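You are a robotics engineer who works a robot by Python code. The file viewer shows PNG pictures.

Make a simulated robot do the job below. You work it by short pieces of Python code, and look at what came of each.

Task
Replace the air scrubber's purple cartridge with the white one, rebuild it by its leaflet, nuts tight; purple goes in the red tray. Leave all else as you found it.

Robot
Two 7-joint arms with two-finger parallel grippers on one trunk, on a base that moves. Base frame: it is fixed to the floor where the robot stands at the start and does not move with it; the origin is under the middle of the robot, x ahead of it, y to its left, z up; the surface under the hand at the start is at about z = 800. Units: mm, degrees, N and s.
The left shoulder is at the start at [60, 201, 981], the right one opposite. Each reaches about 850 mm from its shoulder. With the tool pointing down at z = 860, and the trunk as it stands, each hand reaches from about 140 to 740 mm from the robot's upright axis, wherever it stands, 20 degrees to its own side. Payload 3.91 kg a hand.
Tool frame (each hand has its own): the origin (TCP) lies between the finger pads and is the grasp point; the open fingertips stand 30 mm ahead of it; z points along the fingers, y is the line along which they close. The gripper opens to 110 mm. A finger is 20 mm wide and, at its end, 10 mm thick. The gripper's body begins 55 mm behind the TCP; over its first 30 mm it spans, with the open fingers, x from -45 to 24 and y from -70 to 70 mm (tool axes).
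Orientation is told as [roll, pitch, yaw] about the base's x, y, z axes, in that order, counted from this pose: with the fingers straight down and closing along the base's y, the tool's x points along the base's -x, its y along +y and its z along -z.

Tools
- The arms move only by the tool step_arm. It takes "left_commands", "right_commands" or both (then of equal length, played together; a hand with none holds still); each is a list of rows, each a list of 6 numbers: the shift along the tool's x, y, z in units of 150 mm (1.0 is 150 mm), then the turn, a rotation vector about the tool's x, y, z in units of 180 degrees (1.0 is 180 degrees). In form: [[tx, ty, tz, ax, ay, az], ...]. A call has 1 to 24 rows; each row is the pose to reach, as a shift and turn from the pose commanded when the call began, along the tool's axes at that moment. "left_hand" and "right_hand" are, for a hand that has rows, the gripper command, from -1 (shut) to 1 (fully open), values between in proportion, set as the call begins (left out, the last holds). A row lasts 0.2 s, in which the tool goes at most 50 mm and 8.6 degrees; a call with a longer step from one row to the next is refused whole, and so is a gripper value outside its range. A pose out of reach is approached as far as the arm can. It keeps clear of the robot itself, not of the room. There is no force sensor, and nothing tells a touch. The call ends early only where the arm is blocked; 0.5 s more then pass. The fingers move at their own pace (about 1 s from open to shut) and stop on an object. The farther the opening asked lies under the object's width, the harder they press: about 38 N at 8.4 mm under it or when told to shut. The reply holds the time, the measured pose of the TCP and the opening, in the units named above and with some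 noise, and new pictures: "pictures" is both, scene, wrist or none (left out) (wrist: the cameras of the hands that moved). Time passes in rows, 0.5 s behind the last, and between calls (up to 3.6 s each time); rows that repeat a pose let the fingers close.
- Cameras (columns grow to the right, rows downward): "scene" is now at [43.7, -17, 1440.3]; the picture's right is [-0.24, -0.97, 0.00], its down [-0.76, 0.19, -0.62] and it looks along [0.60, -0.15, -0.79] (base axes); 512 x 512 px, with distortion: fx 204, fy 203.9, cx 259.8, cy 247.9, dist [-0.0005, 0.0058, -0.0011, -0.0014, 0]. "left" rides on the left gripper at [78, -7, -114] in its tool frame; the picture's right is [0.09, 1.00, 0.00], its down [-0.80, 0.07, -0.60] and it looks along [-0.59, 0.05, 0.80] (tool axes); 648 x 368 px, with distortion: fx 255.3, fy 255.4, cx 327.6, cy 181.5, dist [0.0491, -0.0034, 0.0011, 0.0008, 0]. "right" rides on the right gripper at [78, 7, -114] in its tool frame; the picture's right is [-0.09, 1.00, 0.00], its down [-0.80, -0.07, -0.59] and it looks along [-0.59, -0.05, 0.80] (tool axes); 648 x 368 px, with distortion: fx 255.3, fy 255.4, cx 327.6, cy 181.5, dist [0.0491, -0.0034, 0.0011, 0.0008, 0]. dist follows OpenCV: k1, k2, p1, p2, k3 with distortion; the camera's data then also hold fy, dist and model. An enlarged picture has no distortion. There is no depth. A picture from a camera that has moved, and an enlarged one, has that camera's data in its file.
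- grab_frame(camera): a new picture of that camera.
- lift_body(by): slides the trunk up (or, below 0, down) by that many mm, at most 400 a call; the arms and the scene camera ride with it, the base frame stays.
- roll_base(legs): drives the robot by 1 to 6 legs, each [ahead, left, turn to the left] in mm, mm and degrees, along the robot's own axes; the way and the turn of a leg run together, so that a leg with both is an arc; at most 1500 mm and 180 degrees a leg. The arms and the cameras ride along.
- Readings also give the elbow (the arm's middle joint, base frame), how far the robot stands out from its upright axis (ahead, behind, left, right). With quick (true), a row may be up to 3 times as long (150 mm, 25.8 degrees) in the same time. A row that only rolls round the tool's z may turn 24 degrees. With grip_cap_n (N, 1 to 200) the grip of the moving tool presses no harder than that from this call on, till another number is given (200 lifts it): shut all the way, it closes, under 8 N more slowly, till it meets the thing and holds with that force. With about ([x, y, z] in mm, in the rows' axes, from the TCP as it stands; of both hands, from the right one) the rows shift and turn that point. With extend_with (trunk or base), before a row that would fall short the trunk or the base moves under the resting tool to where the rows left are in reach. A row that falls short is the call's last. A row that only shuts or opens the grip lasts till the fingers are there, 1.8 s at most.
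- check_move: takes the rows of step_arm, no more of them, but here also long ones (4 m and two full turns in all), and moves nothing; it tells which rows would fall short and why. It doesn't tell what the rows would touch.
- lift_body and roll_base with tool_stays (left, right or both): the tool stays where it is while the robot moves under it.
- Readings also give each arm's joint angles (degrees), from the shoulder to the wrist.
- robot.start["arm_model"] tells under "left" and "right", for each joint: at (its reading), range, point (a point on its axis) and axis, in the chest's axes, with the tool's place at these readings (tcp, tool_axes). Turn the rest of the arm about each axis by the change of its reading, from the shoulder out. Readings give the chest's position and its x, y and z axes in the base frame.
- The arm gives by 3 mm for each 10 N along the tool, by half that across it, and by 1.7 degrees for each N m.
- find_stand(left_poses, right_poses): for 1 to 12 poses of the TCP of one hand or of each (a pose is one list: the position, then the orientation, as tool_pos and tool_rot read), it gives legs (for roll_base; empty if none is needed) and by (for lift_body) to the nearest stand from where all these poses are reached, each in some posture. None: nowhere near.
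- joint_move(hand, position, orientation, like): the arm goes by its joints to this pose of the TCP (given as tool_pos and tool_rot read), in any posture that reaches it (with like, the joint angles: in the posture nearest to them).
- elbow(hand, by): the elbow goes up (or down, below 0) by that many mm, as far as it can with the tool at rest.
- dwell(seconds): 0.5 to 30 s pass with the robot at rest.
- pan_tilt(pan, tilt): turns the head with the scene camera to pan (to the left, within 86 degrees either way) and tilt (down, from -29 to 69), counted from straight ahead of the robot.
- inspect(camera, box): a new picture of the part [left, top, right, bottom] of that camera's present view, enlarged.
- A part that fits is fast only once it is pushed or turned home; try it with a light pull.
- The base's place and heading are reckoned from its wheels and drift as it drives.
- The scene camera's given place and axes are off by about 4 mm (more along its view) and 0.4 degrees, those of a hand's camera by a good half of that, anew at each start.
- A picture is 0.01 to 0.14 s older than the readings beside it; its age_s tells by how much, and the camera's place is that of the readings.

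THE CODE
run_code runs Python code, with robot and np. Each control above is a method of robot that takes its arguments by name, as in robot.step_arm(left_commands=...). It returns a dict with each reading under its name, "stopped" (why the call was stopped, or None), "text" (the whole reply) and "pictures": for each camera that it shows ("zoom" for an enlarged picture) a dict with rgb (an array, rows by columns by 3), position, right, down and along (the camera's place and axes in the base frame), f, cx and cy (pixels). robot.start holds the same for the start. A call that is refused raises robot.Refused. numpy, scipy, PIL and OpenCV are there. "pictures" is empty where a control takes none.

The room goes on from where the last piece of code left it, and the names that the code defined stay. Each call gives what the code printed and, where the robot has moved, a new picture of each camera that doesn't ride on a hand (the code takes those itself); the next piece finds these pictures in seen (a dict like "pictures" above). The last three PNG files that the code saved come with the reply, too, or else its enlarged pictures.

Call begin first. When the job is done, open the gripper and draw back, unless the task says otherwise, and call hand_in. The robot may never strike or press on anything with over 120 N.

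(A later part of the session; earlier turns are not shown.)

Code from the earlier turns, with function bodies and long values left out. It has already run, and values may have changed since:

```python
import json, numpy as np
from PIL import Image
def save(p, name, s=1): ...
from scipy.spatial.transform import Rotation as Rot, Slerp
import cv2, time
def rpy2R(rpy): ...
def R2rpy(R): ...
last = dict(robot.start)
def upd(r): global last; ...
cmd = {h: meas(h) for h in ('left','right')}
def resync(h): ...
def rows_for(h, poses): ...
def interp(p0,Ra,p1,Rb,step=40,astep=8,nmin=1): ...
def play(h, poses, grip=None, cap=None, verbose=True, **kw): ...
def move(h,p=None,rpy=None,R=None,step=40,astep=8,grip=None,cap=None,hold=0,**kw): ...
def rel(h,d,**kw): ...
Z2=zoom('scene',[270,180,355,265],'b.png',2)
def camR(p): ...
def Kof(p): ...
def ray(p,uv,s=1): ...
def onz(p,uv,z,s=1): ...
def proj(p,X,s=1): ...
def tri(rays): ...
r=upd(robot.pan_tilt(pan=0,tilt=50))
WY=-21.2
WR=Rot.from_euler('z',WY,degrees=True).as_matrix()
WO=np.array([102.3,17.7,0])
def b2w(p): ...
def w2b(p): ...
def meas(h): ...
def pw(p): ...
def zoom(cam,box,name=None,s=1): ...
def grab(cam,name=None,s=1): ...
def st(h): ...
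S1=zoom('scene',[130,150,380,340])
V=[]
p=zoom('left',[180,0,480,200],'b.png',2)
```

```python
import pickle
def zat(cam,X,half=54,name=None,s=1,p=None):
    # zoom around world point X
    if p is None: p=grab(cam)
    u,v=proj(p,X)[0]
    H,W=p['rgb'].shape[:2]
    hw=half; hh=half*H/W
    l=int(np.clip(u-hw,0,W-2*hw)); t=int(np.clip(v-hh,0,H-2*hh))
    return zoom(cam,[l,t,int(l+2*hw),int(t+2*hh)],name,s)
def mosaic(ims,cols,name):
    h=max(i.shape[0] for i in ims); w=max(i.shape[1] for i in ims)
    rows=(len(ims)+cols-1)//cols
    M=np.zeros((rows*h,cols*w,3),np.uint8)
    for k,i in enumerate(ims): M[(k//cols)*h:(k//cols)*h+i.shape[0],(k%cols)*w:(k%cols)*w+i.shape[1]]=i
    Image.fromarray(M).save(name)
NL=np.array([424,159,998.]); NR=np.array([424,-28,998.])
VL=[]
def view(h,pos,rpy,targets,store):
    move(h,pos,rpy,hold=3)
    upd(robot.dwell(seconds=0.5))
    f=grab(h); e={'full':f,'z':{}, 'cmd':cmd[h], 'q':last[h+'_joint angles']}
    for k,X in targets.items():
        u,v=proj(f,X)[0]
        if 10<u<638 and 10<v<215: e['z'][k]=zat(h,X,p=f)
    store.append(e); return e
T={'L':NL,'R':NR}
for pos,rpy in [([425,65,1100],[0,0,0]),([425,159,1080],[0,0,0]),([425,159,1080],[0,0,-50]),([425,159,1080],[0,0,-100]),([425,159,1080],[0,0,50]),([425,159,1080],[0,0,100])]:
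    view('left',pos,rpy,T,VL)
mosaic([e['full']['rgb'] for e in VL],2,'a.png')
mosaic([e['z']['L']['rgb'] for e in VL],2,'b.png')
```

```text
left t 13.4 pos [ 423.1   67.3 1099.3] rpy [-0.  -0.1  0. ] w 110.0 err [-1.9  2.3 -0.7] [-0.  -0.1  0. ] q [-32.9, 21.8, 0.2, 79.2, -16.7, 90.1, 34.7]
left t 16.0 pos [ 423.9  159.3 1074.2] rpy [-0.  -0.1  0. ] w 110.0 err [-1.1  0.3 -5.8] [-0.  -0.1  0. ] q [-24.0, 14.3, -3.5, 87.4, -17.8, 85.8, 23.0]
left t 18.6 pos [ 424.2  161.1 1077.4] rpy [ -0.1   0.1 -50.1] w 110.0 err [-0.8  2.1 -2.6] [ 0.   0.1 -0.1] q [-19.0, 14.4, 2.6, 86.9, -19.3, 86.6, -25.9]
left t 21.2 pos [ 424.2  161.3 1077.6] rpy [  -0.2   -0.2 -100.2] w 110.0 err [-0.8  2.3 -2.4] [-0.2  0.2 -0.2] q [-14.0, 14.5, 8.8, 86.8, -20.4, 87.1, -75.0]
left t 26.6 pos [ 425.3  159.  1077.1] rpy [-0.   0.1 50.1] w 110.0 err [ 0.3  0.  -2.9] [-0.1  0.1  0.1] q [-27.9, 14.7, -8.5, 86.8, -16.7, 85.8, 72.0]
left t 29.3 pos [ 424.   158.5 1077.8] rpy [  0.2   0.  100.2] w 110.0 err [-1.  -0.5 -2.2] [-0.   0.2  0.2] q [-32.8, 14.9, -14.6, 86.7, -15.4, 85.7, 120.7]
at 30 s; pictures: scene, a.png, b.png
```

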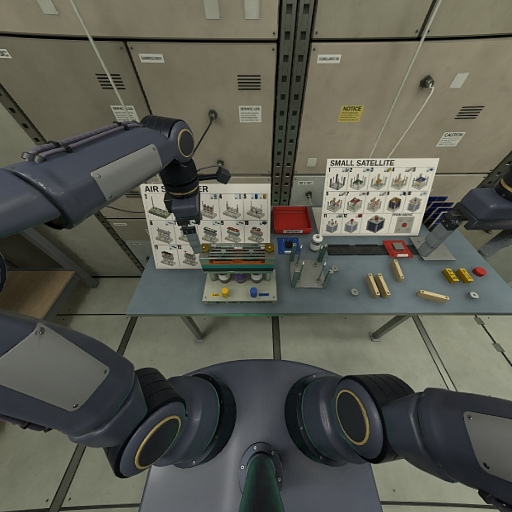

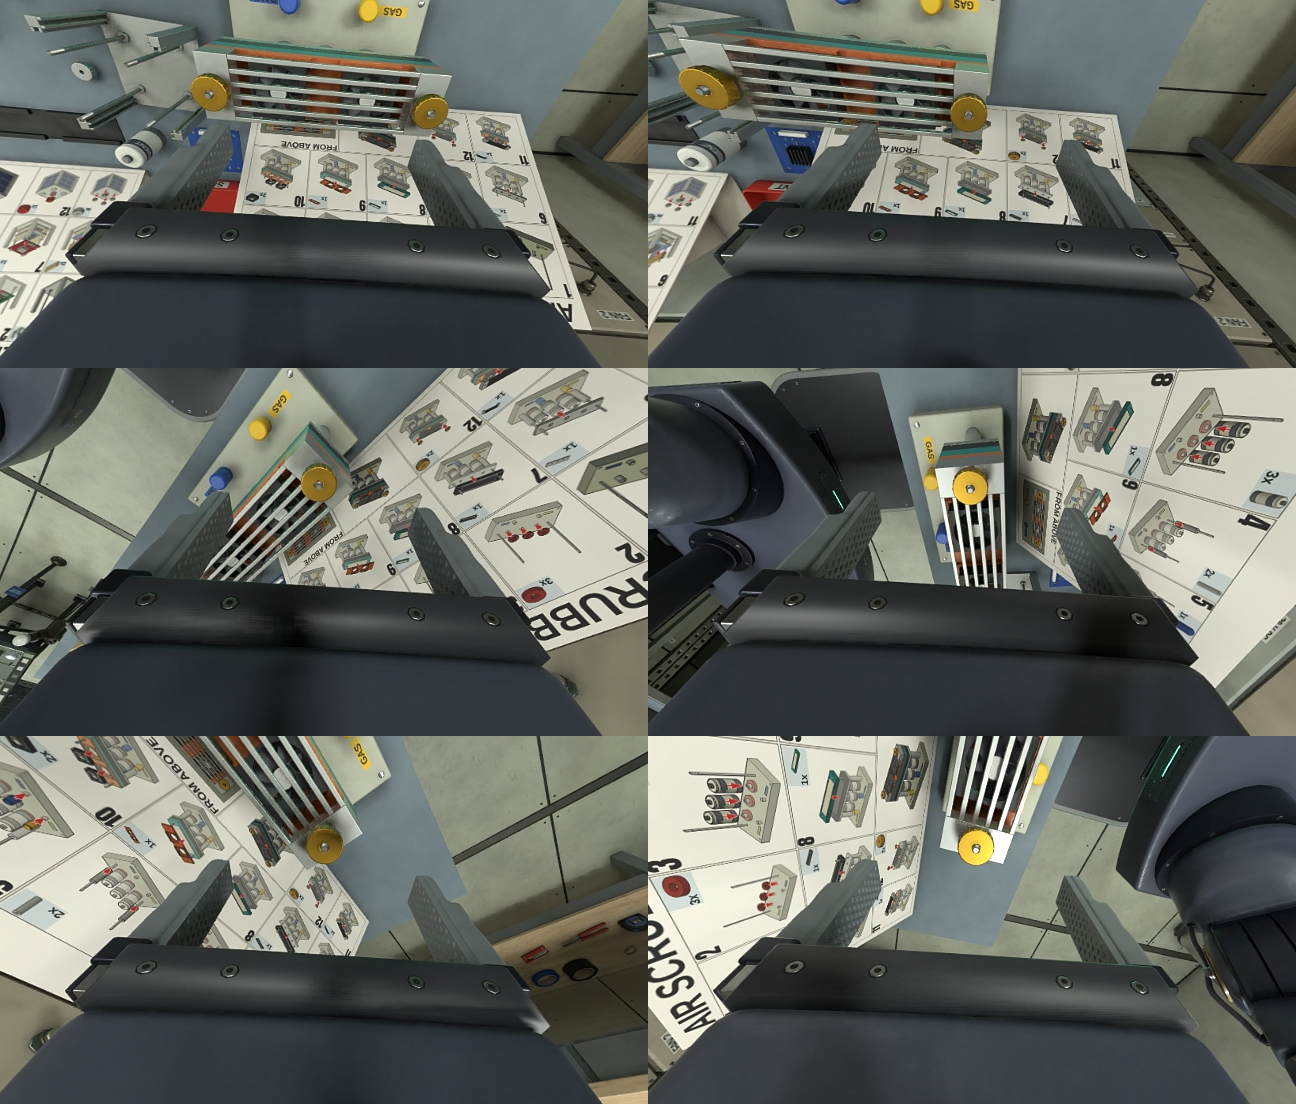

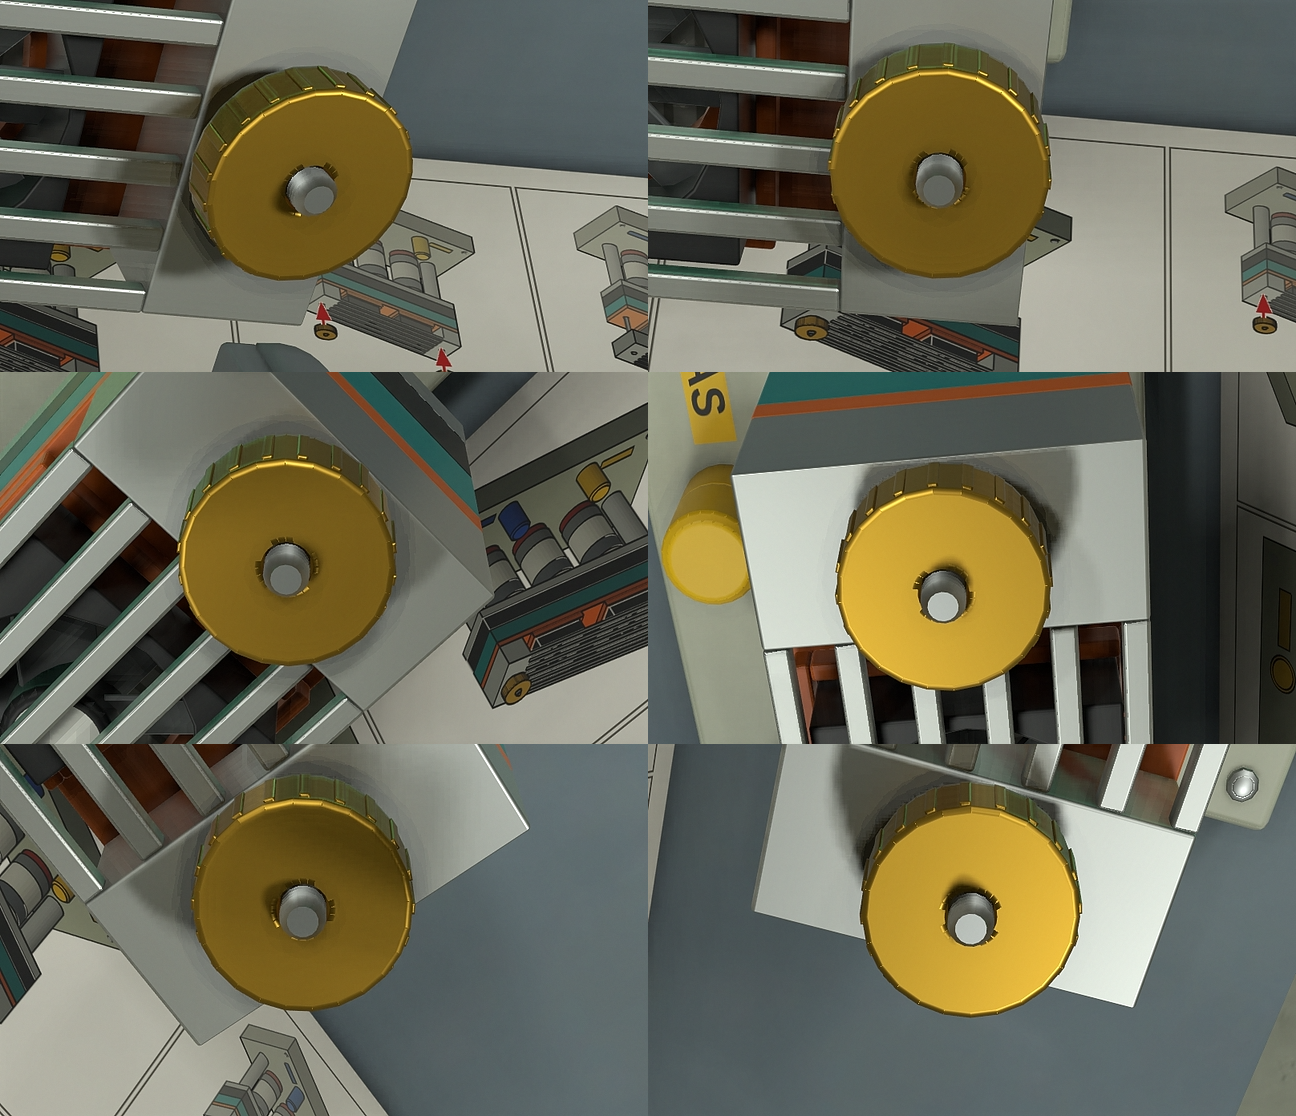

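```python
uvs=[(315,196),(290,191),(287,208),(294,235),(304,177),(323,185)]
rs=[ray(e['z']['L'],uv) for e,uv in zip(VL,uvs)]
X,res=tri(rs); print(X,res)
for e,uv in zip(VL,uvs): 
    p=e['z']['L']; tp,tR=p['tool']; print(onz(p,uv,X[2]), tR.T@(p['position']-tp), (tR.T@camR(p)).ravel().round(4))
mosaic([e['z']['R']['rgb'] for e in VL if 'R' in e['z']],2,'b.png')
print([('R' in e['z']) for e in VL])
```

```text
[ 422.54  154.92 1003.34] [0.61, 0.63, 1.91, 3.0, 2.27, 3.13]
[ 422.7   154.31 1003.34] [  76.86   -7.9  -113.33] [ 0.09 -0.8  -0.59  1.    0.07  0.05  0.   -0.59  0.81]
[ 422.39  154.31 1003.34] [  78.38   -5.92 -116.24] [ 0.09 -0.8  -0.59  1.    0.07  0.05  0.   -0.59  0.81]
[ 420.58  154.75 1003.34] [  77.2    -7.18 -113.45] [ 0.09 -0.8  -0.59  1.    0.07  0.05 -0.   -0.6   0.8 ]
[ 419.58  155.43 1003.34] [  76.49   -5.85 -115.18] [ 0.09 -0.8  -0.59  1.    0.07  0.05  0.   -0.59  0.8 ]
[ 424.72  154.24 1003.34] [  78.24   -7.07 -115.36] [ 0.09 -0.8  -0.59  1.    0.07  0.05 -0.   -0.59  0.8 ]
[ 425.08  156.8  1003.34] [  77.77   -7.83 -114.93] [ 0.09 -0.8  -0.59  1.    0.07  0.05  0.   -0.6   0.8 ]
[True, True, False, False, False, False]
at 30 s; pictures: b.png
```

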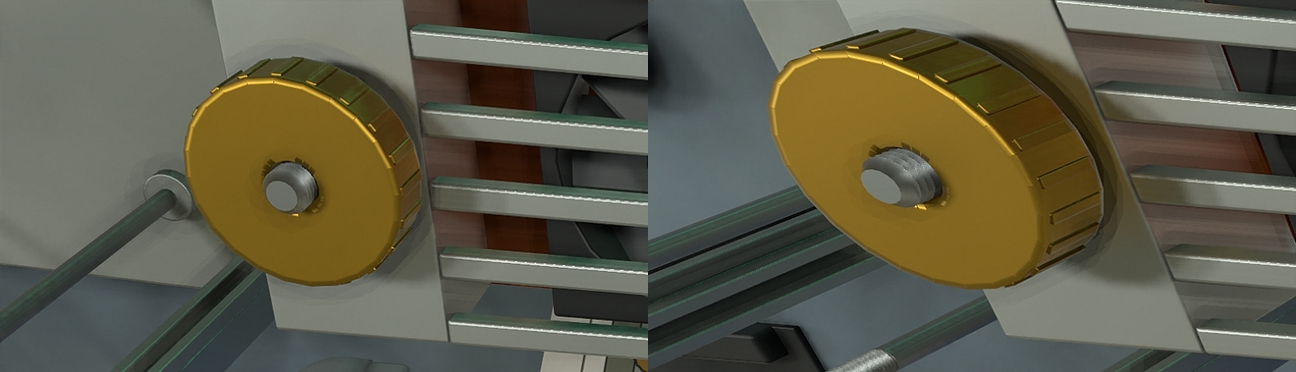

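```python
r=robot.grab_frame(camera='left'); print(r.keys()); print(r['text'])
for i in range(8):
    upd(robot.dwell(seconds=0.5)); p=grab('left'); tp,tR=meas('left')
    print(last['clock'],tp,R2rpy(tR),p['position'],tR.T@(p['position']-tp),last['chest position'])
def FK(h,q=None):
    m=robot.start['arm_model'][h]
    if q is None: q=last[h+'_joint angles']
    T=np.eye(4)
    for a0,a,pt,ax in zip(m['at'],q,m['point'],m['axis']):
        R=Rot.from_rotvec(np.radians(a-a0)*np.array(ax)/np.linalg.norm(ax)).as_matrix(); M=np.eye(4); M[:3,:3]=R; M[:3,3]=np.array(pt)-R@np.array(pt); T=T@M
    tcp=T[:3,:3]@np.array(m['tcp'])+T[:3,3]
    C=np.array(last['chest axes']).T
    return b2w(C@tcp+np.array(last['chest position']))
for e in VL: print(e['cmd'][0], e['full']['tool'][0], FK('left',e['q']), e['full']['position']-e['full']['tool'][1]@np.array([78,-7,-114]))
```

```text
dict_keys(['stopped', 'text', 'taken', 'pictures'])
taken
30.3 [ 423.99  158.45 1077.7 ] [  0.2   0.  100.1] [ 445.73   83.33 1192.5 ] [  77.77   -7.83 -114.83] [102.6, 16.1, 983.7]
30.8 [ 423.99  158.45 1077.7 ] [  0.2   0.  100.1] [ 445.73   83.33 1192.6 ] [  77.77   -7.83 -114.93] [102.6, 16.1, 983.7]
31.4 [ 423.99  158.45 1077.7 ] [  0.2   0.  100.1] [ 445.73   83.33 1192.6 ] [  77.77   -7.83 -114.93] [102.6, 16.1, 983.7]
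31.9 [ 423.99  158.45 1077.7 ] [  0.2   0.  100.1] [ 445.73   83.33 1192.5 ] [  77.77   -7.83 -114.83] [102.6, 16.1, 983.7]
32.4 [ 423.99  158.45 1077.7 ] [  0.2   0.  100.1] [ 445.73   83.33 1192.5 ] [  77.77   -7.83 -114.83] [102.6, 16.1, 983.7]
32.9 [ 423.99  158.45 1077.7 ] [  0.2   0.  100.1] [ 445.73   83.33 1192.5 ] [  77.77   -7.83 -114.83] [102.6, 16.1, 983.7]
33.4 [ 423.99  158.45 1077.7 ] [  0.2   0.  100.1] [ 445.73   83.33 1192.5 ] [  77.77   -7.83 -114.83] [102.6, 16.1, 983.7]
33.9 [ 423.99  158.45 1077.7 ] [  0.2   0.  100.1] [ 445.73   83.33 1192.5 ] [  77.77   -7.83 -114.83] [102.6, 16.1, 983.7]
[ 425.   65. 1100.] [ 423.21   67.3  1099.4 ] [ 423.44   64.27 1093.31] [ 424.35   66.39 1098.74]
[ 425.  159. 1080.] [ 423.74  159.1  1074.4 ] [ 423.84  157.12 1071.04] [ 423.36  160.19 1076.64]
[ 425.  159. 1080.] [ 424.35  160.84 1077.5 ] [ 425.21  157.94 1072.86] [ 424.73  160.11 1076.95]
[ 425.  159. 1080.] [ 424.17  161.31 1077.6 ] [ 424.79  158.89 1073.06] [ 425.05  159.62 1078.79]
[ 425.  159. 1080.] [ 425.26  159.05 1077.1 ] [ 425.44  157.64 1072.29] [ 425.17  158.83 1078.46]
[ 425.  159. 1080.] [ 423.99  158.45 1077.7 ] [ 424.85  157.58 1073.41] [ 424.77  158.82 1078.63]
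at 34 s; pictures: scene
```

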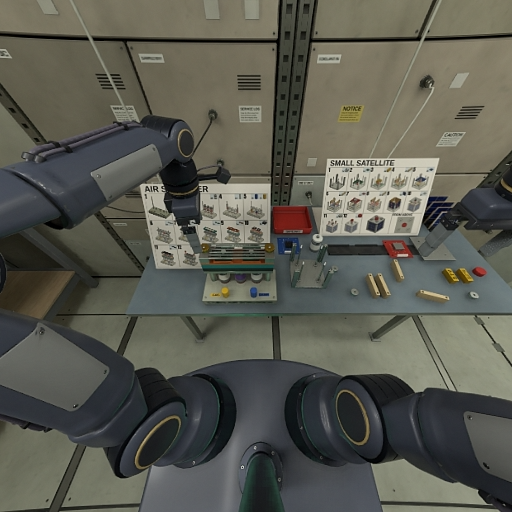

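```python
from scipy.optimize import least_squares
from scipy.sparse import lil_matrix
sift=cv2.SIFT_create(nfeatures=2500,contrastThreshold=0.02)
def tiles(h):
    return [zoom(h,b) for b in ([0,0,324,184],[162,0,486,184],[324,0,648,184])]
def shot(h):
    f=grab(h); ts=[zoom(h,b) for b in ([20,0,344,184],[304,0,628,184])]
    return dict(full=f,tiles=ts,cmd=cmd[h],tool=meas(h),q=last[h+'_joint angles'],fk=FK(h),h=h,w=last[h+'_width'])
def feats(s):
    # normalized coords in the hand camera + descriptors
    if 'n' in s: return
    ns=[];ds=[]
    for i,p in enumerate(s['tiles']):
        g=cv2.cvtColor(p['rgb'],cv2.COLOR_RGB2GRAY)
        k,d=sift.detectAndCompute(g,None)
        if d is None: continue
        uv=np.array([x.pt for x in k])-0.25
        n=(uv-[p['cx'],p['cy']])/p['f']
        m=(n[:,0]<-0.014) if i==0 else (n[:,0]>=-0.014)
        ns.append(n[m]); ds.append(d[m])
    s['n']=np.vstack(ns); d=np.vstack(ds); s['d']=np.sqrt(d/ (d.sum(1,keepdims=True)+1e-6)).astype(np.float32)
SH=[]
for pos,rpy in [([425,159,1080],[0,0,70]),([440,150,1090],[0,0,35]),([425,159,1080],[0,0,0]),([425,159,1060],[0,0,0]),([425,159,1100],[0,0,0]),([425,159,1080],[0,0,-35]),([425,159,1080],[0,0,-70]),([425,65,1080],[0,0,-30]),([425,65,1080],[0,0,0]),([385,65,1100],[0,-15,0]),([450,65,1100],[0,10,0]),([425,65,1080],[0,0,30])]:
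    move('left',pos,rpy,hold=3,verbose=False); upd(robot.dwell(seconds=0.5))
    s=shot('left'); s['zl']=zat('left',X,p=s['full']); feats(s); SH.append(s); print(len(s['n']),s['tool'][0]-s['cmd'][0])
print({k:(v if k!='rgb' else v.shape) for k,v in SH[0]['tiles'][0].items()})
mosaic([s['zl']['rgb'][::2,::2] for s in SH],4,'a.png')
```

```text
900 [-0.25  0.82 -1.9 ]
1185 [-0.89  1.01 -1.7 ]
948 [-0.41 -0.43 -3.7 ]
846 [-0.03  0.8  -2.  ]
1052 [ 0.48  1.42 -1.5 ]
954 [-0.08  1.2  -2.3 ]
974 [ 0.24  1.22 -1.1 ]
1113 [ 0.09  1.85 -2.8 ]
953 [ 0.24  1.48 -1.6 ]
1205 [-1.91  2.29 -0.2 ]
1041 [-0.57  0.78 -2.4 ]
891 [-1.75  0.81 -1.6 ]
{'position': array([ 405.28,   84.48, 1192.2 ]), 'right': array([-0.97,  0.26,  0.  ]), 'down': array([0.21, 0.78, 0.59]), 'along': array([ 0.15,  0.57, -0.81]), 'f': 527.2, 'cx': 607.9, 'cy': 366.8, 'age_s': 0.053, 'rgb': (372, 648, 3), 'cam': 'left', 'tool': (array([ 424.75,  159.82, 1078.1 ]), array([[-0.34, -0.94,  0.  ],
       [-0.94,  0.34, -0.  ],
       [ 0.  , -0.  , -1.  ]]))}
at 59 s; pictures: scene, a.png
```

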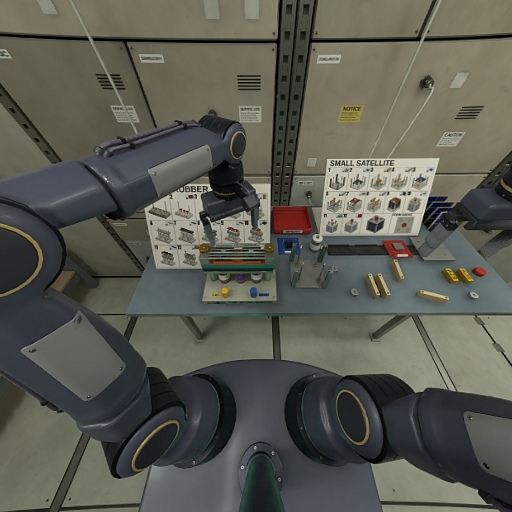

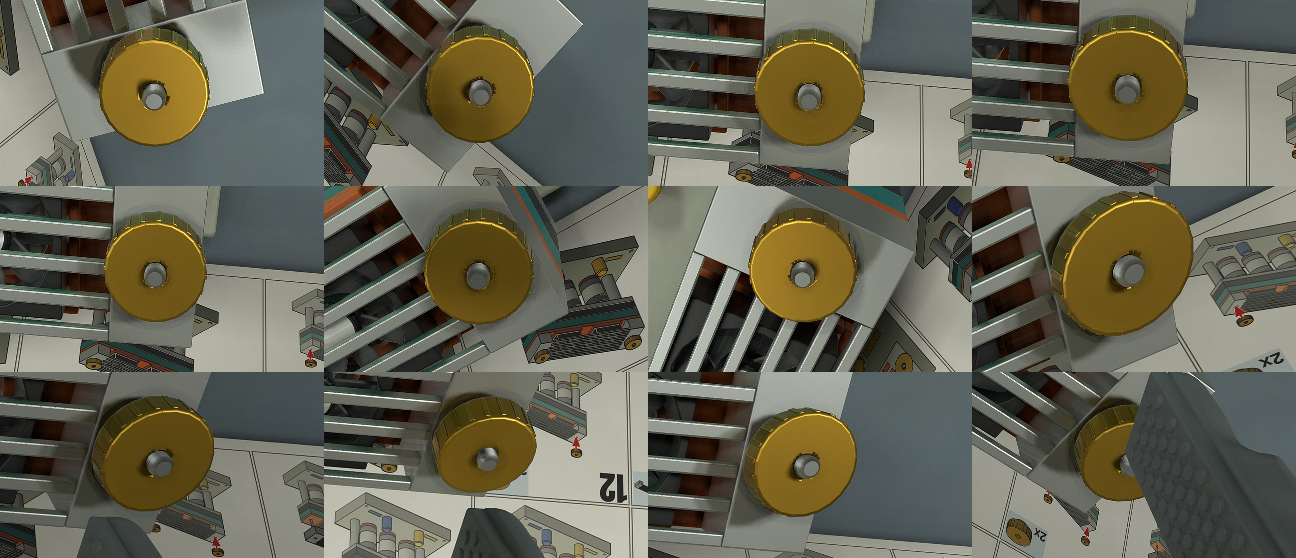

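```python
bf=cv2.BFMatcher()
def skew(t): return np.array([[0,-t[2],t[1]],[t[2],0,-t[0]],[-t[1],t[0],0]])
def pair(a,b):
    m=bf.knnMatch(a['d'],b['d'],k=2)
    m=[(x.queryIdx,x.trainIdx) for x,y in m if x.distance<0.8*y.distance]
    if len(m)<10: return []
    m=np.array(m); Ra,Rb=camR(a['full']),camR(b['full']); ta,tb=a['full']['position'],b['full']['position']
    da=np.c_[a['n'][m[:,0]],np.ones(len(m))]@Ra.T; db=np.c_[b['n'][m[:,1]],np.ones(len(m))]@Rb.T
    ok=[]
    for k in range(len(m)):
        x=da[k]/np.linalg.norm(da[k]); y=db[k]/np.linalg.norm(db[k])
        if np.linalg.norm(a['n'][m[k,0]]-b['n'][m[k,1]])<0.004: continue
        if x@y>0.9995: continue
        P,res=tri([(ta,x),(tb,y)])
        if max(res)<3.5 and 780<P[2]<1075 and 300<P[0]<950 and (P-ta)@x>60: ok.append(m[k])
    return ok
def tracks(S):
    par={}
    def find(x):
        while par.setdefault(x,x)!=x: x=par[x]
        return x
    for i in range(len(S)):
        for j in range(i+1,len(S)):
            for a,b in pair(S[i],S[j]): par[find((i,a))]=find((j,b))
    G={}
    for x in list(par): G.setdefault(find(x),[]).append(x)
    out=[]
    for g in G.values():
        if len(g)>=3 and len(set(i for i,_ in g))==len(g):
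            rs=[]
            for i,k in g:
                d=camR(S[i]['full'])@np.r_[S[i]['n'][k],1]; rs.append((S[i]['full']['position'],d/np.linalg.norm(d)))
            P,res=tri(rs)
            if max(res)<5: out.append((P,g))
    return out
def BA(S,TR,iters=12,sig=0.3/527):
    # Gauss-Newton with Schur; weak prior to the given camera poses
    C=np.array([s['full']['position'] for s in S]); R=[camR(s['full']) for s in S]
    C0=C.copy(); R0_=[r.copy() for r in R]
    P=np.array([t[0] for t in TR]); n=len(S)
    for it in range(iters):
        H=np.zeros((6*n,6*n)); g=np.zeros(6*n); back=[]; errs=[]
        c=max(2.0,30*0.5**it)
        for j,(_,tr) in enumerate(TR):
            Hp=np.eye(3)*1e-4; gp=np.zeros(3); W={}; es=[]
            for i,k in tr:
                x=R[i].T@(P[j]-C[i]); e=(x[:2]/x[2]-S[i]['n'][k])/sig
                J=np.array([[1/x[2],0,-x[0]/x[2]**2],[0,1/x[2],-x[1]/x[2]**2]])/sig
                Jp=J@R[i].T; Jc=np.c_[-Jp,J@skew(x)]
                w=1/(1+(e@e)/c**2); es.append(np.linalg.norm(e)*0.3)
                Hp+=w*Jp.T@Jp; gp+=w*Jp.T@e; W[i]=w*Jc.T@Jp
                H[6*i:6*i+6,6*i:6*i+6]+=w*Jc.T@Jc; g[6*i:6*i+6]+=w*Jc.T@e
            Hi=np.linalg.inv(Hp); idx=np.concatenate([np.arange(6*i,6*i+6) for i in W]); Wm=np.vstack(list(W.values()))
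            H[np.ix_(idx,idx)]-=Wm@Hi@Wm.T; g[idx]-=Wm@Hi@gp; back.append((Hi,gp,idx,Wm)); errs.append(es)
        for i in range(n):
            w=np.r_[[1/3.**2]*3,[1/np.radians(0.5)**2]*3]; e=np.r_[C[i]-C0[i],Rot.from_matrix(R0_[i].T@R[i]).as_rotvec()]
            H[6*i:6*i+6,6*i:6*i+6]+=np.diag(w); g[6*i:6*i+6]+=w*e
        d=-np.linalg.solve(H,g)
        for j,(Hi,gp,idx,Wm) in enumerate(back): P[j]+=-Hi@(gp+Wm.T@d[idx])
        for i in range(n): C[i]+=d[6*i:6*i+3]; R[i]=R[i]@Rot.from_rotvec(d[6*i+3:6*i+6]).as_matrix()
    print('median px',np.median(np.concatenate(errs)))
    return C,R,P,errs
t=time.time(); TR=tracks(SH); print(len(TR),[sum(1 for _,g in TR for i,_ in g if i==k) for k in range(len(SH))],time.time()-t)
C,Rs,P,errs=BA(SH,TR); print(time.time()-t)
def handeye(S,C,Rs,src):
    # world similarity + camera offset in the tool
    def f(x):
        Rw=Rot.from_rotvec(x[:3]).as_matrix(); out=[]
        for s,c,R in zip(S,C,Rs):
            tp,tR=src(s)
            cw=Rw@(c-[420,100,1100])*(1+x[6])+[420,100,1100]+x[3:6]
            Rn=s['tool'][1].T@camR(s['full']); Rn=RCN[s['h']]@Rot.from_rotvec(x[10:13]).as_matrix()
            out+=list(cw-(tp+tR@(TCN[s['h']]+x[7:10])))+list(np.degrees(Rot.from_matrix((Rw@R)@(tR@Rn).T).as_rotvec())*10)
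        return np.r_[out,x[7:10]/2.5]
    r=least_squares(f,np.zeros(13)); return r.x,f(r.x)[:-3].reshape(-1,6)
TCN={'left':np.array([78,-7,-114.]),'right':np.array([78,7,-114.])}
RCN={'left':Rot.from_matrix([s['tool'][1].T@camR(s['full']) for s in SH]).mean().as_matrix()}
for nm,src in dict(read=lambda s:s['tool'],cmd=lambda s:s['cmd'],fk=lambda s:(s['fk'],s['tool'][1]),cam=lambda s:(s['full']['position']-camR(s['full'])@RCN['left'].T@TCN['left'],camR(s['full'])@RCN['left'].T)).items():
    x,res=handeye(SH,C,Rs,src); print(nm,'scale',x[6].round(4),'off',x[7:10],'rot',np.degrees(x[10:13]),'rms',res.std(0))
```

```text
542 [153, 205, 222, 195, 261, 206, 156, 263, 202, 120, 170, 135] 3.340360641479492
median px 0.18238582718666366
5.678539037704468
read scale 0.0002 off [-0.05  2.61  1.29] rot [-0.27 -0.04  0.2 ] rms [0.48 0.45 0.55 0.69 0.67 0.52]
cmd scale 0.0037 off [ 0.09  2.59 -0.12] rot [-0.18  0.17 -0.09] rms [0.62 0.49 0.55 0.92 0.96 1.1 ]
fk scale -0.0059 off [-0.42  2.79  0.41] rot [-0.27  0.02  0.14] rms [0.33 0.27 0.28 0.68 0.67 0.52]
cam scale -0.001 off [0.65 2.91 1.23] rot [-0.25 -0.11  0.19] rms [0.53 0.44 0.6  0.32 0.66 0.42]
at 59 s; pictures: none, as the robot has not moved
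```

```python
move('left',[380,330,1120],[0,0,0])
move('right',[425,-100,1120],[0,0,0])
SR=[]
for pos,rpy in [([425,-30,1080],[0,0,-70]),([440,-30,1095],[0,0,-35]),([425,-30,1080],[0,0,0]),([425,-30,1060],[0,0,0]),([425,-30,1080],[0,0,35]),([425,-30,1080],[0,0,70]),([425,65,1080],[0,0,30]),([425,65,1080],[0,0,0]),([375,65,1090],[0,-20,0]),([450,65,1100],[0,10,0]),([425,65,1080],[0,0,-30])]:
    move('right',pos,rpy,hold=3,verbose=False); upd(robot.dwell(seconds=0.5))
    s=shot('right'); s['zl']=zat('right',[422.5,-30,1003],p=s['full']); feats(s); SR.append(s); print(len(s['n']),s['tool'][0]-s['cmd'][0],s['q'])
mosaic([s['zl']['rgb'][::2,::2] for s in SR],4,'a.png')
RCN['right']=Rot.from_matrix([s['tool'][1].T@camR(s['full']) for s in SR]).mean().as_matrix()
SA=SH+SR
TR=tracks(SA); print(len(TR),[sum(1 for _,g in TR for i,_ in g if i==k) for k in range(len(SA))])
C,Rs,P,errs=BA(SA,TR)
for h,sl in (('left',slice(0,12)),('right',slice(12,None))):
  for nm,src in dict(read=lambda s:s['tool'],cmd=lambda s:s['cmd'],fk=lambda s:(s['fk'],s['tool'][1]),cam=lambda s:(s['full']['position']-camR(s['full'])@RCN[h].T@TCN[h],camR(s['full'])@RCN[h].T)).items():
    x,res=handeye(SA[sl],C[sl],Rs[sl],src); print(h,nm,'world',np.degrees(x[:3]),x[3:6],'scale',x[6].round(4),'off',x[7:10],'rot',np.degrees(x[10:13]),'rms',res.std(0))
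```

```text
left t 61.4 pos [ 379.7  332.  1115.6] rpy [-0.1  0.1 -0.1] w 110.0 err [-0.3  2.  -4.4] [-0.1  0.1 -0.1] q [-15.8, 1.5, -17.7, 84.3, -19.5, 93.4, -3.5]
right t 64.1 pos [ 424.4  -99.  1118.3] rpy [-0.1  0.   0. ] w 110.3 err [-0.6  1.  -1.7] [-0.1  0.   0. ] q [-23.1, 19.6, 9.8, 77.3, -20.2, 94.3, 33.0]
937 [-1.92  2.22 -1.6 ] [-36.7, 26.0, -0.5, 79.5, -16.2, 86.8, 108.8]
1212 [-0.73  1.41 -1.9 ] [-32.1, 28.1, 5.4, 73.6, -18.5, 90.9, 73.8]
1120 [-1.84  1.17 -1.  ] [-28.1, 26.1, 11.7, 79.6, -20.4, 87.9, 42.5]
996 [-0.82  1.03 -0.4 ] [-27.4, 26.4, 11.3, 82.6, -20.7, 84.5, 42.7]
845 [-2.56  1.65 -2.  ] [-24.1, 26.6, 17.7, 79.7, -23.0, 88.5, 9.2]
803 [-3.1   1.65 -1.4 ] [-20.1, 27.4, 23.7, 79.4, -25.2, 89.7, -23.6]
914 [-1.45  3.07 -2.  ] [-35.3, 38.3, 16.3, 67.3, -23.0, 91.6, 22.1]
1093 [-2.54  2.54 -2.2 ] [-37.7, 37.6, 11.8, 67.6, -20.5, 90.8, 50.4]
1368 [-3.07  0.1  -1.3 ] [-47.8, 24.6, 10.6, 88.5, -33.0, 75.7, 64.8]
1135 [-1.75  1.61 -1.3 ] [-35.7, 46.6, 11.2, 48.9, -15.7, 106.1, 45.1]
1226 [-2.35  0.69 -2.9 ] [-42.0, 37.3, 4.1, 67.5, -16.4, 90.1, 77.5]
940 [148, 242, 193, 171, 228, 216, 173, 314, 217, 209, 213, 161, 139, 202, 213, 194, 129, 100, 186, 267, 209, 253, 246]
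median px 0.19762001720371514
left read world [-0.05 -0.22 -0.1 ] [-0.01  1.82  0.88] scale 0.0135 off [-0.18  2.77  1.41] rot [-0.25 -0.03  0.13] rms [0.46 0.45 0.56 0.71 0.59 0.51]
left cmd world [-0.08 -0.29  0.28] [0.45 1.02 3.74] scale 0.017 off [-0.04  2.75  0.01] rot [-0.16  0.18 -0.16] rms [0.64 0.45 0.56 0.86 1.04 1.1 ]
left fk world [-0.05 -0.22 -0.01] [ 0.78  0.29 -2.73] scale 0.0073 off [-0.56  2.95  0.54] rot [-0.25  0.02  0.07] rms [0.3  0.28 0.27 0.7  0.59 0.51]
left cam world [-0.13 -0.21 -0.12] [0.1  1.75 1.12] scale 0.0122 off [0.51 3.07 1.36] rot [-0.23 -0.1   0.12] rms [0.51 0.37 0.62 0.3  0.5  0.48]
right read world [-0.11 -0.2  -0.1 ] [-0.39  1.17 -2.5 ] scale 0.0019 off [ 0.42  0.86 -1.92] rot [-0.27 -0.07 -0.05] rms [0.63 0.47 0.64 0.73 0.73 0.7 ]
right cmd world [-0.03 -0.27 -0.34] [ 2.39 -0.27  0.42] scale 0.0001 off [-0.03  1.49 -2.74] rot [-0.4  -0.2   0.18] rms [0.51 0.71 0.42 1.13 0.98 1.48]
right fk world [-0.11 -0.2   0.01] [-0.31  0.91 -7.52] scale 0.0049 off [-0.04  1.53 -1.78] rot [-0.27  0.01 -0.14] rms [0.75 0.48 0.19 0.78 0.72 0.7 ]
right cam world [-0.09 -0.19 -0.06] [ 0.04  2.38 -0.55] scale 0.0106 off [ 1.86  1.72 -4.1 ] rot [-0.26 -0.03 -0.08] rms [0.86 0.66 0.64 0.39 0.41 0.41]
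at 88 s; pictures: scene, a.png
```

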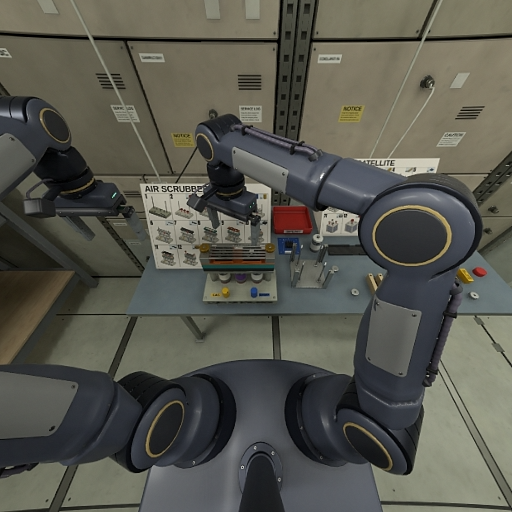

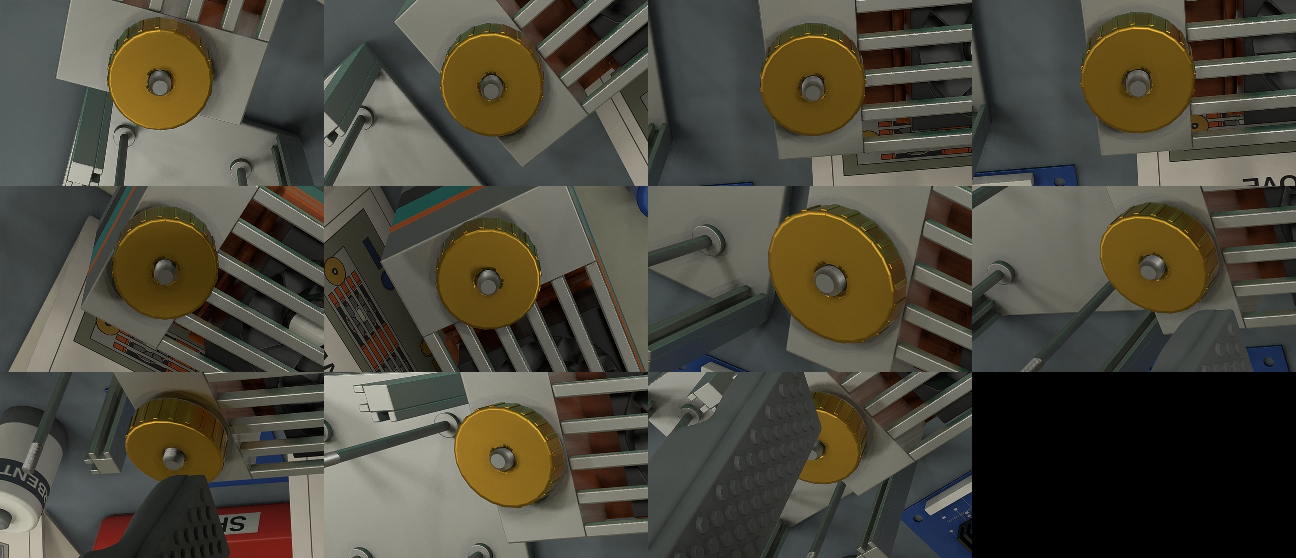

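```python
def joint(x):
    Rw=Rot.from_rotvec(x[:3]).as_matrix(); out=[]
    for s,c,R in zip(SA,C,Rs):
        h=s['h']; o=7 if h=='left' else 13
        tp,tR=s['tool']
        cw=Rw@(c-[420,100,1100])*(1+x[6])+[420,100,1100]+x[3:6]
        Rn=RCN[h]@Rot.from_rotvec(x[o+3:o+6]).as_matrix()
        b=x[19:22]*(1 if h=='left' else -1)
        out+=list(cw-(tp+b+tR@(TCN[h]+x[o:o+3])))+list(np.degrees(Rot.from_matrix((Rw@R)@(tR@Rn).T).as_rotvec())*8)
    return np.r_[out,x[7:10]/4,x[13:16]/4,x[19:22]/2]
r=least_squares(joint,np.zeros(22)); x=r.x; res=joint(x)[:-9].reshape(-1,6)
print('scale',x[6],'L',x[7:10],np.degrees(x[10:13]),'R',x[13:16],np.degrees(x[16:19]),'bias',x[19:22],'rms',res.std(0))
Rw=Rot.from_rotvec(x[:3]).as_matrix()
sim=lambda c:(np.array(c)-[420,100,1100])@Rw.T*(1+x[6])+[420,100,1100]+x[3:6]
TC={'left':TCN['left']+x[7:10],'right':TCN['right']+x[13:16]}
RC={'left':RCN['left']@Rot.from_rotvec(x[10:13]).as_matrix(),'right':RCN['right']@Rot.from_rotvec(x[16:19]).as_matrix()}
BIAS={'left':x[19:22],'right':-x[19:22]}
def setpose(p,c,R):
    p['position']=np.array(c); p['right'],p['down'],p['along']=R.T
    return p
for s,c,R in zip(SA,C,Rs):
    s['C']=sim(c); s['R']=Rw@R
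    for k in ('zl',): setpose(s[k],s['C'],s['R'])
    s['fullc']=setpose(dict(s['full']),s['C'],s['R'])
    s['tilesc']=[setpose(dict(t),s['C'],s['R']) for t in s['tiles']]
MP=[];MD=[]
for (P0,g),Pj,es in zip(TR,P,errs):
    for (i,k),e in zip(g,es):
        if e<0.8 and np.sum(np.array(es)<0.8)>=3: MP.append(sim(Pj)); MD.append(SA[i]['d'][k])
MP=np.array(MP); MD=np.array(MD); print(len(MP))
# leaflet plane
m=(MP[:,0]>490)&(MP[:,1]>-20)&(MP[:,1]<380)
Q=MP[m]
for _ in range(6):
    c0=Q.mean(0); n=np.linalg.svd(Q-c0,full_matrices=False)[2][2]; d=(Q-c0)@n; Q=Q[np.abs(d)<max(0.6,2*d.std())]
print(c0,n,d.std(),len(Q)); LEAF=(c0,n)
mosaic([SH[i]['zl']['rgb'] for i in (0,3,6,8,9,10)],2,'a.png')
mosaic([SR[i]['zl']['rgb'] for i in (0,3,5,7,8,9)],2,'b.png')
```

```text
scale 0.007932231110229396 L [-0.61  2.95  3.3 ] [-0.24 -0.06  0.11] R [ 0.88  1.04 -4.06] [-0.28 -0.05 -0.05] bias [-0.21 -0.07 -0.22] rms [0.54 0.43 0.61 0.58 0.54 0.49]
3678
[531.72 165.59 890.54] [-0.87  0.    0.5 ] 0.27001730543233377 2210
at 88 s; pictures: a.png, b.png
```

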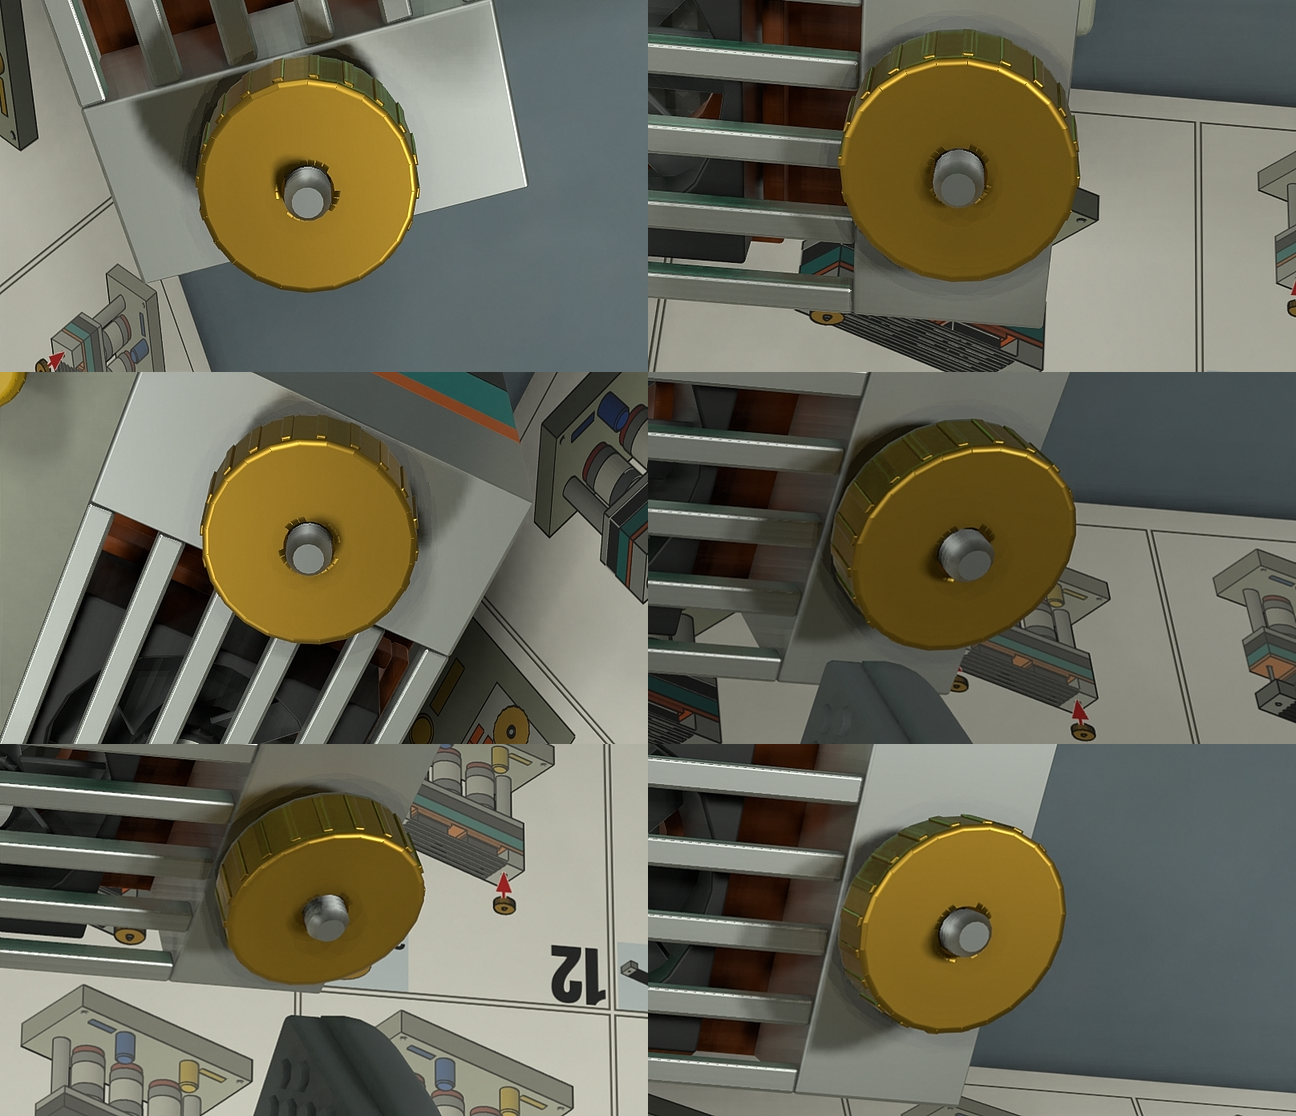

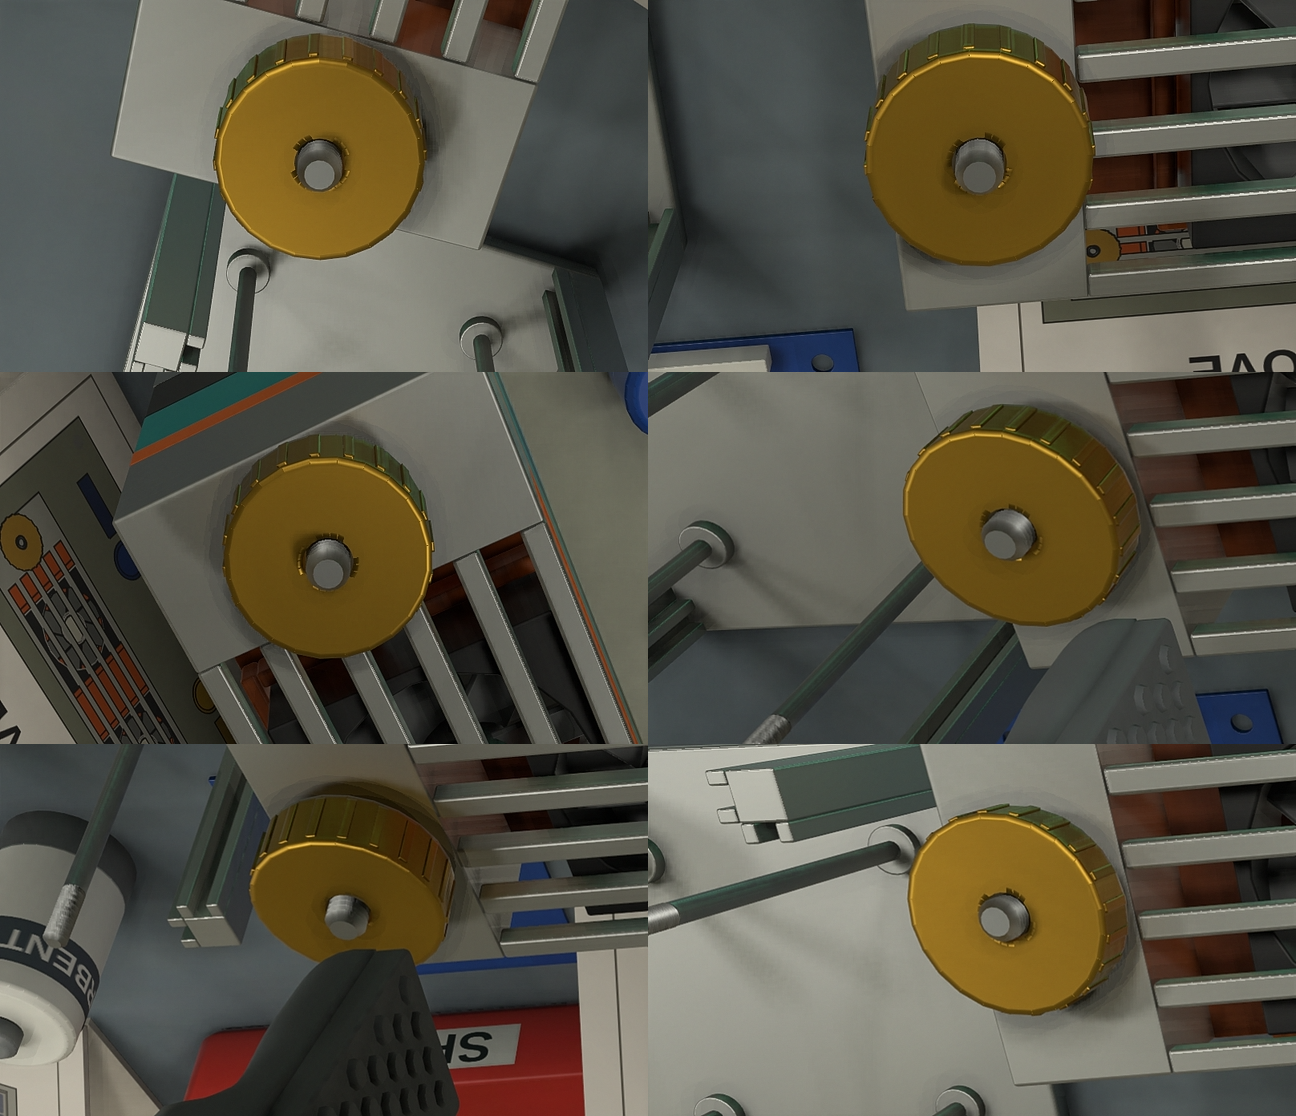

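```python
def tm(ps,pts,cols=2,w=648,h=372):
    rs=[]
    for (u,v) in pts:
        k=int(v//h)*cols+int(u//w); rs.append(ray(ps[k],(u%w,v%h)))
    return tri(rs)
pl=[SH[i]['zl'] for i in (0,3,6,8,9,10)]; pr=[SR[i]['zl'] for i in (0,3,5,7,8,9)]
RL,e=tm(pl,[(307,203),(958,191),(308,559),(971,561),(330,928),(972,938)]); print('rod L',RL,e)
RR,e=tm(pr,[(320,175),(980,178),(328,574),(1001,543),(342,925),(998,922)]); print('rod R',RR,e,np.linalg.norm(RL-RR))
print('L back outer',tm(pl,[(147,282),(1044,327),(532,502),(962,1103)]))
print('L back inner',tm(pl,[(82,107),(852,313),(447,651),(779,680),(794,1092)]))
print('R back outer',tm(pr,[(482,248),(907,309),(114,520),(1016,1084)]))
print('R back inner',tm(pr,[(534,85),(1087,294),(201,672),(1171,1071)]))
gz=985
print('L front outer',onz(pl[0],(526,185),gz),'R front outer',onz(pr[0],(113,157),gz))
print(robot.check_move(right_commands=rows_for('right',[(np.array([330,65,1040.]),rpy2R([0,-40,0]))]))['text'])
```

```text
rod L [ 422.11  156.14 1002.86] [0.12, 0.15, 0.31, 0.39, 0.35, 0.38]
rod R [ 421.73  -28.01 1002.46] [0.44, 0.41, 0.34, 0.09, 0.57, 0.26] 184.156765087825
L back outer (array([449.4 , 169.1 , 984.45]), [0.42, 0.2, 0.18, 0.23])
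L back inner (array([449.74, 143.31, 983.72]), [0.35, 0.27, 0.37, 0.4, 0.23])
R back outer (array([449.5 , -40.86, 983.17]), [0.51, 0.11, 0.51, 0.05])
R back inner (array([448.97, -15.18, 984.19]), [0.27, 0.07, 0.36, 0.23])
L front outer [394.48 168.45 985.  ] R front outer [394.43 -40.44 985.  ]
every row is in reach
at 88 s; pictures: scene
```

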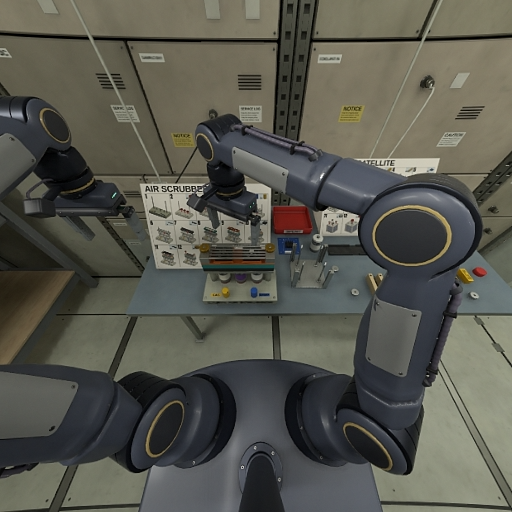

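```python
def camfix(p,h,tool=None):
    tp,tR=tool if tool is not None else p['tool']
    return setpose(p,tp+BIAS[h]+tR@TC[h],tR@RC[h])
def locate(s,verbose=True):
    # PnP of a shot against the map, starting from the readings
    feats(s); h=s['h']; tp,tR=s['tool']
    c=tp+BIAS[h]+tR@TC[h]; R=tR@RC[h]; c0=c.copy(); Ra=R.copy()
    x=(MP-c)@R; n=x[:,:2]/np.maximum(x[:,2:],1e-3)
    D=((s['n'][:,None,:]-n[None])**2).sum(2); sim_=s['d']@MD.T
    sim_[D>0.03**2]=0; j=sim_.argmax(1); ok=sim_.max(1)>0.9
    Pm=MP[j[ok]]; nm=s['n'][ok]; sig=0.4/527
    for it in range(15):
        cc=max(2.0,20*0.6**it); x=(Pm-c)@R; e=(x[:,:2]/x[:,2:]-nm)/sig
        w=1/(1+(e**2).sum(1)/cc**2)**2
        H=np.zeros((6,6)); g=np.zeros(6)
        for xi,ei,wi in zip(x,e,w):
            J=np.array([[1/xi[2],0,-xi[0]/xi[2]**2],[0,1/xi[2],-xi[1]/xi[2]**2]])/sig
            Jc=np.c_[-J@R.T,J@skew(xi)]; H+=wi*Jc.T@Jc; g+=wi*Jc.T@ei
        ww=np.r_[[1/1.0**2]*3,[1/np.radians(0.12)**2]*3]
        H+=np.diag(ww); g+=ww*np.r_[c-c0,Rot.from_matrix(Ra.T@R).as_rotvec()]
        d=-np.linalg.solve(H,g); c=c+d[:3]; R=R@Rot.from_rotvec(d[3:]).as_matrix()
    s['C']=c; s['R']=R; s['nin']=int((np.linalg.norm(e,axis=1)<2.5).sum())
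    tRv=R@RC[h].T; tpv=c-tRv@TC[h]; s['vis']=(tpv,tRv)
    s['fullc']=setpose(dict(s['full']),c,R); s['tilesc']=[setpose(dict(t),c,R) for t in s['tiles']]
    if verbose: print(h,'vis tcp',tpv,'rpy',R2rpy(tRv),'| read',tp,'| cmd',s['cmd'][0],'in',s['nin'],'sd',np.sqrt(np.diag(np.linalg.inv(H)))[:3])
    return s
def look(h,verbose=True):
    return locate(shot(h),verbose)
def zs(s,X,half=54,name=None,sc=1):
    p=zat(s['h'],X,half,name,sc,p=s['fullc']); return setpose(p,s['C'],s['R'])
move('right',[380,40,1090],[0,0,0])
move('right',[325,40,1010],[0,-40,0],hold=3)
s=look('right'); save(s['full'],'a.png',1.6)
F1=zs(s,[395,-15,950],80,'b.png',2); F2=zs(s,[410,64,880],130,'c.png',2); sF=s
```

```text
right t 88.8 pos [ 378.6   42.2 1087.5] rpy [ 0.   0.1 -0.1] w 110.3 err [-1.4  2.2 -2.5] [ 0.   0.1 -0.1] q [-39.5, 28.9, 10.5, 78.1, -18.0, 89.2, 52.3]
right t 91.3 pos [ 323.6   40.1 1008.2] rpy [ -0.2 -40.1  -0.1] w 110.3 err [-1.4  0.1 -1.8] [-0.2 -0.1 -0.2] q [-60.0, 19.3, 6.7, 119.2, -58.3, 58.4, 99.0]
right vis tcp [ 322.54   40.97 1008.03] rpy [ -0.25 -40.16  -0.09] | read [ 323.59   40.13 1008.2 ] | cmd [ 325.   40. 1010.] in 43 sd [0.23 0.41 0.41]
at 91 s; pictures: scene, a.png, b.png, c.png
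```

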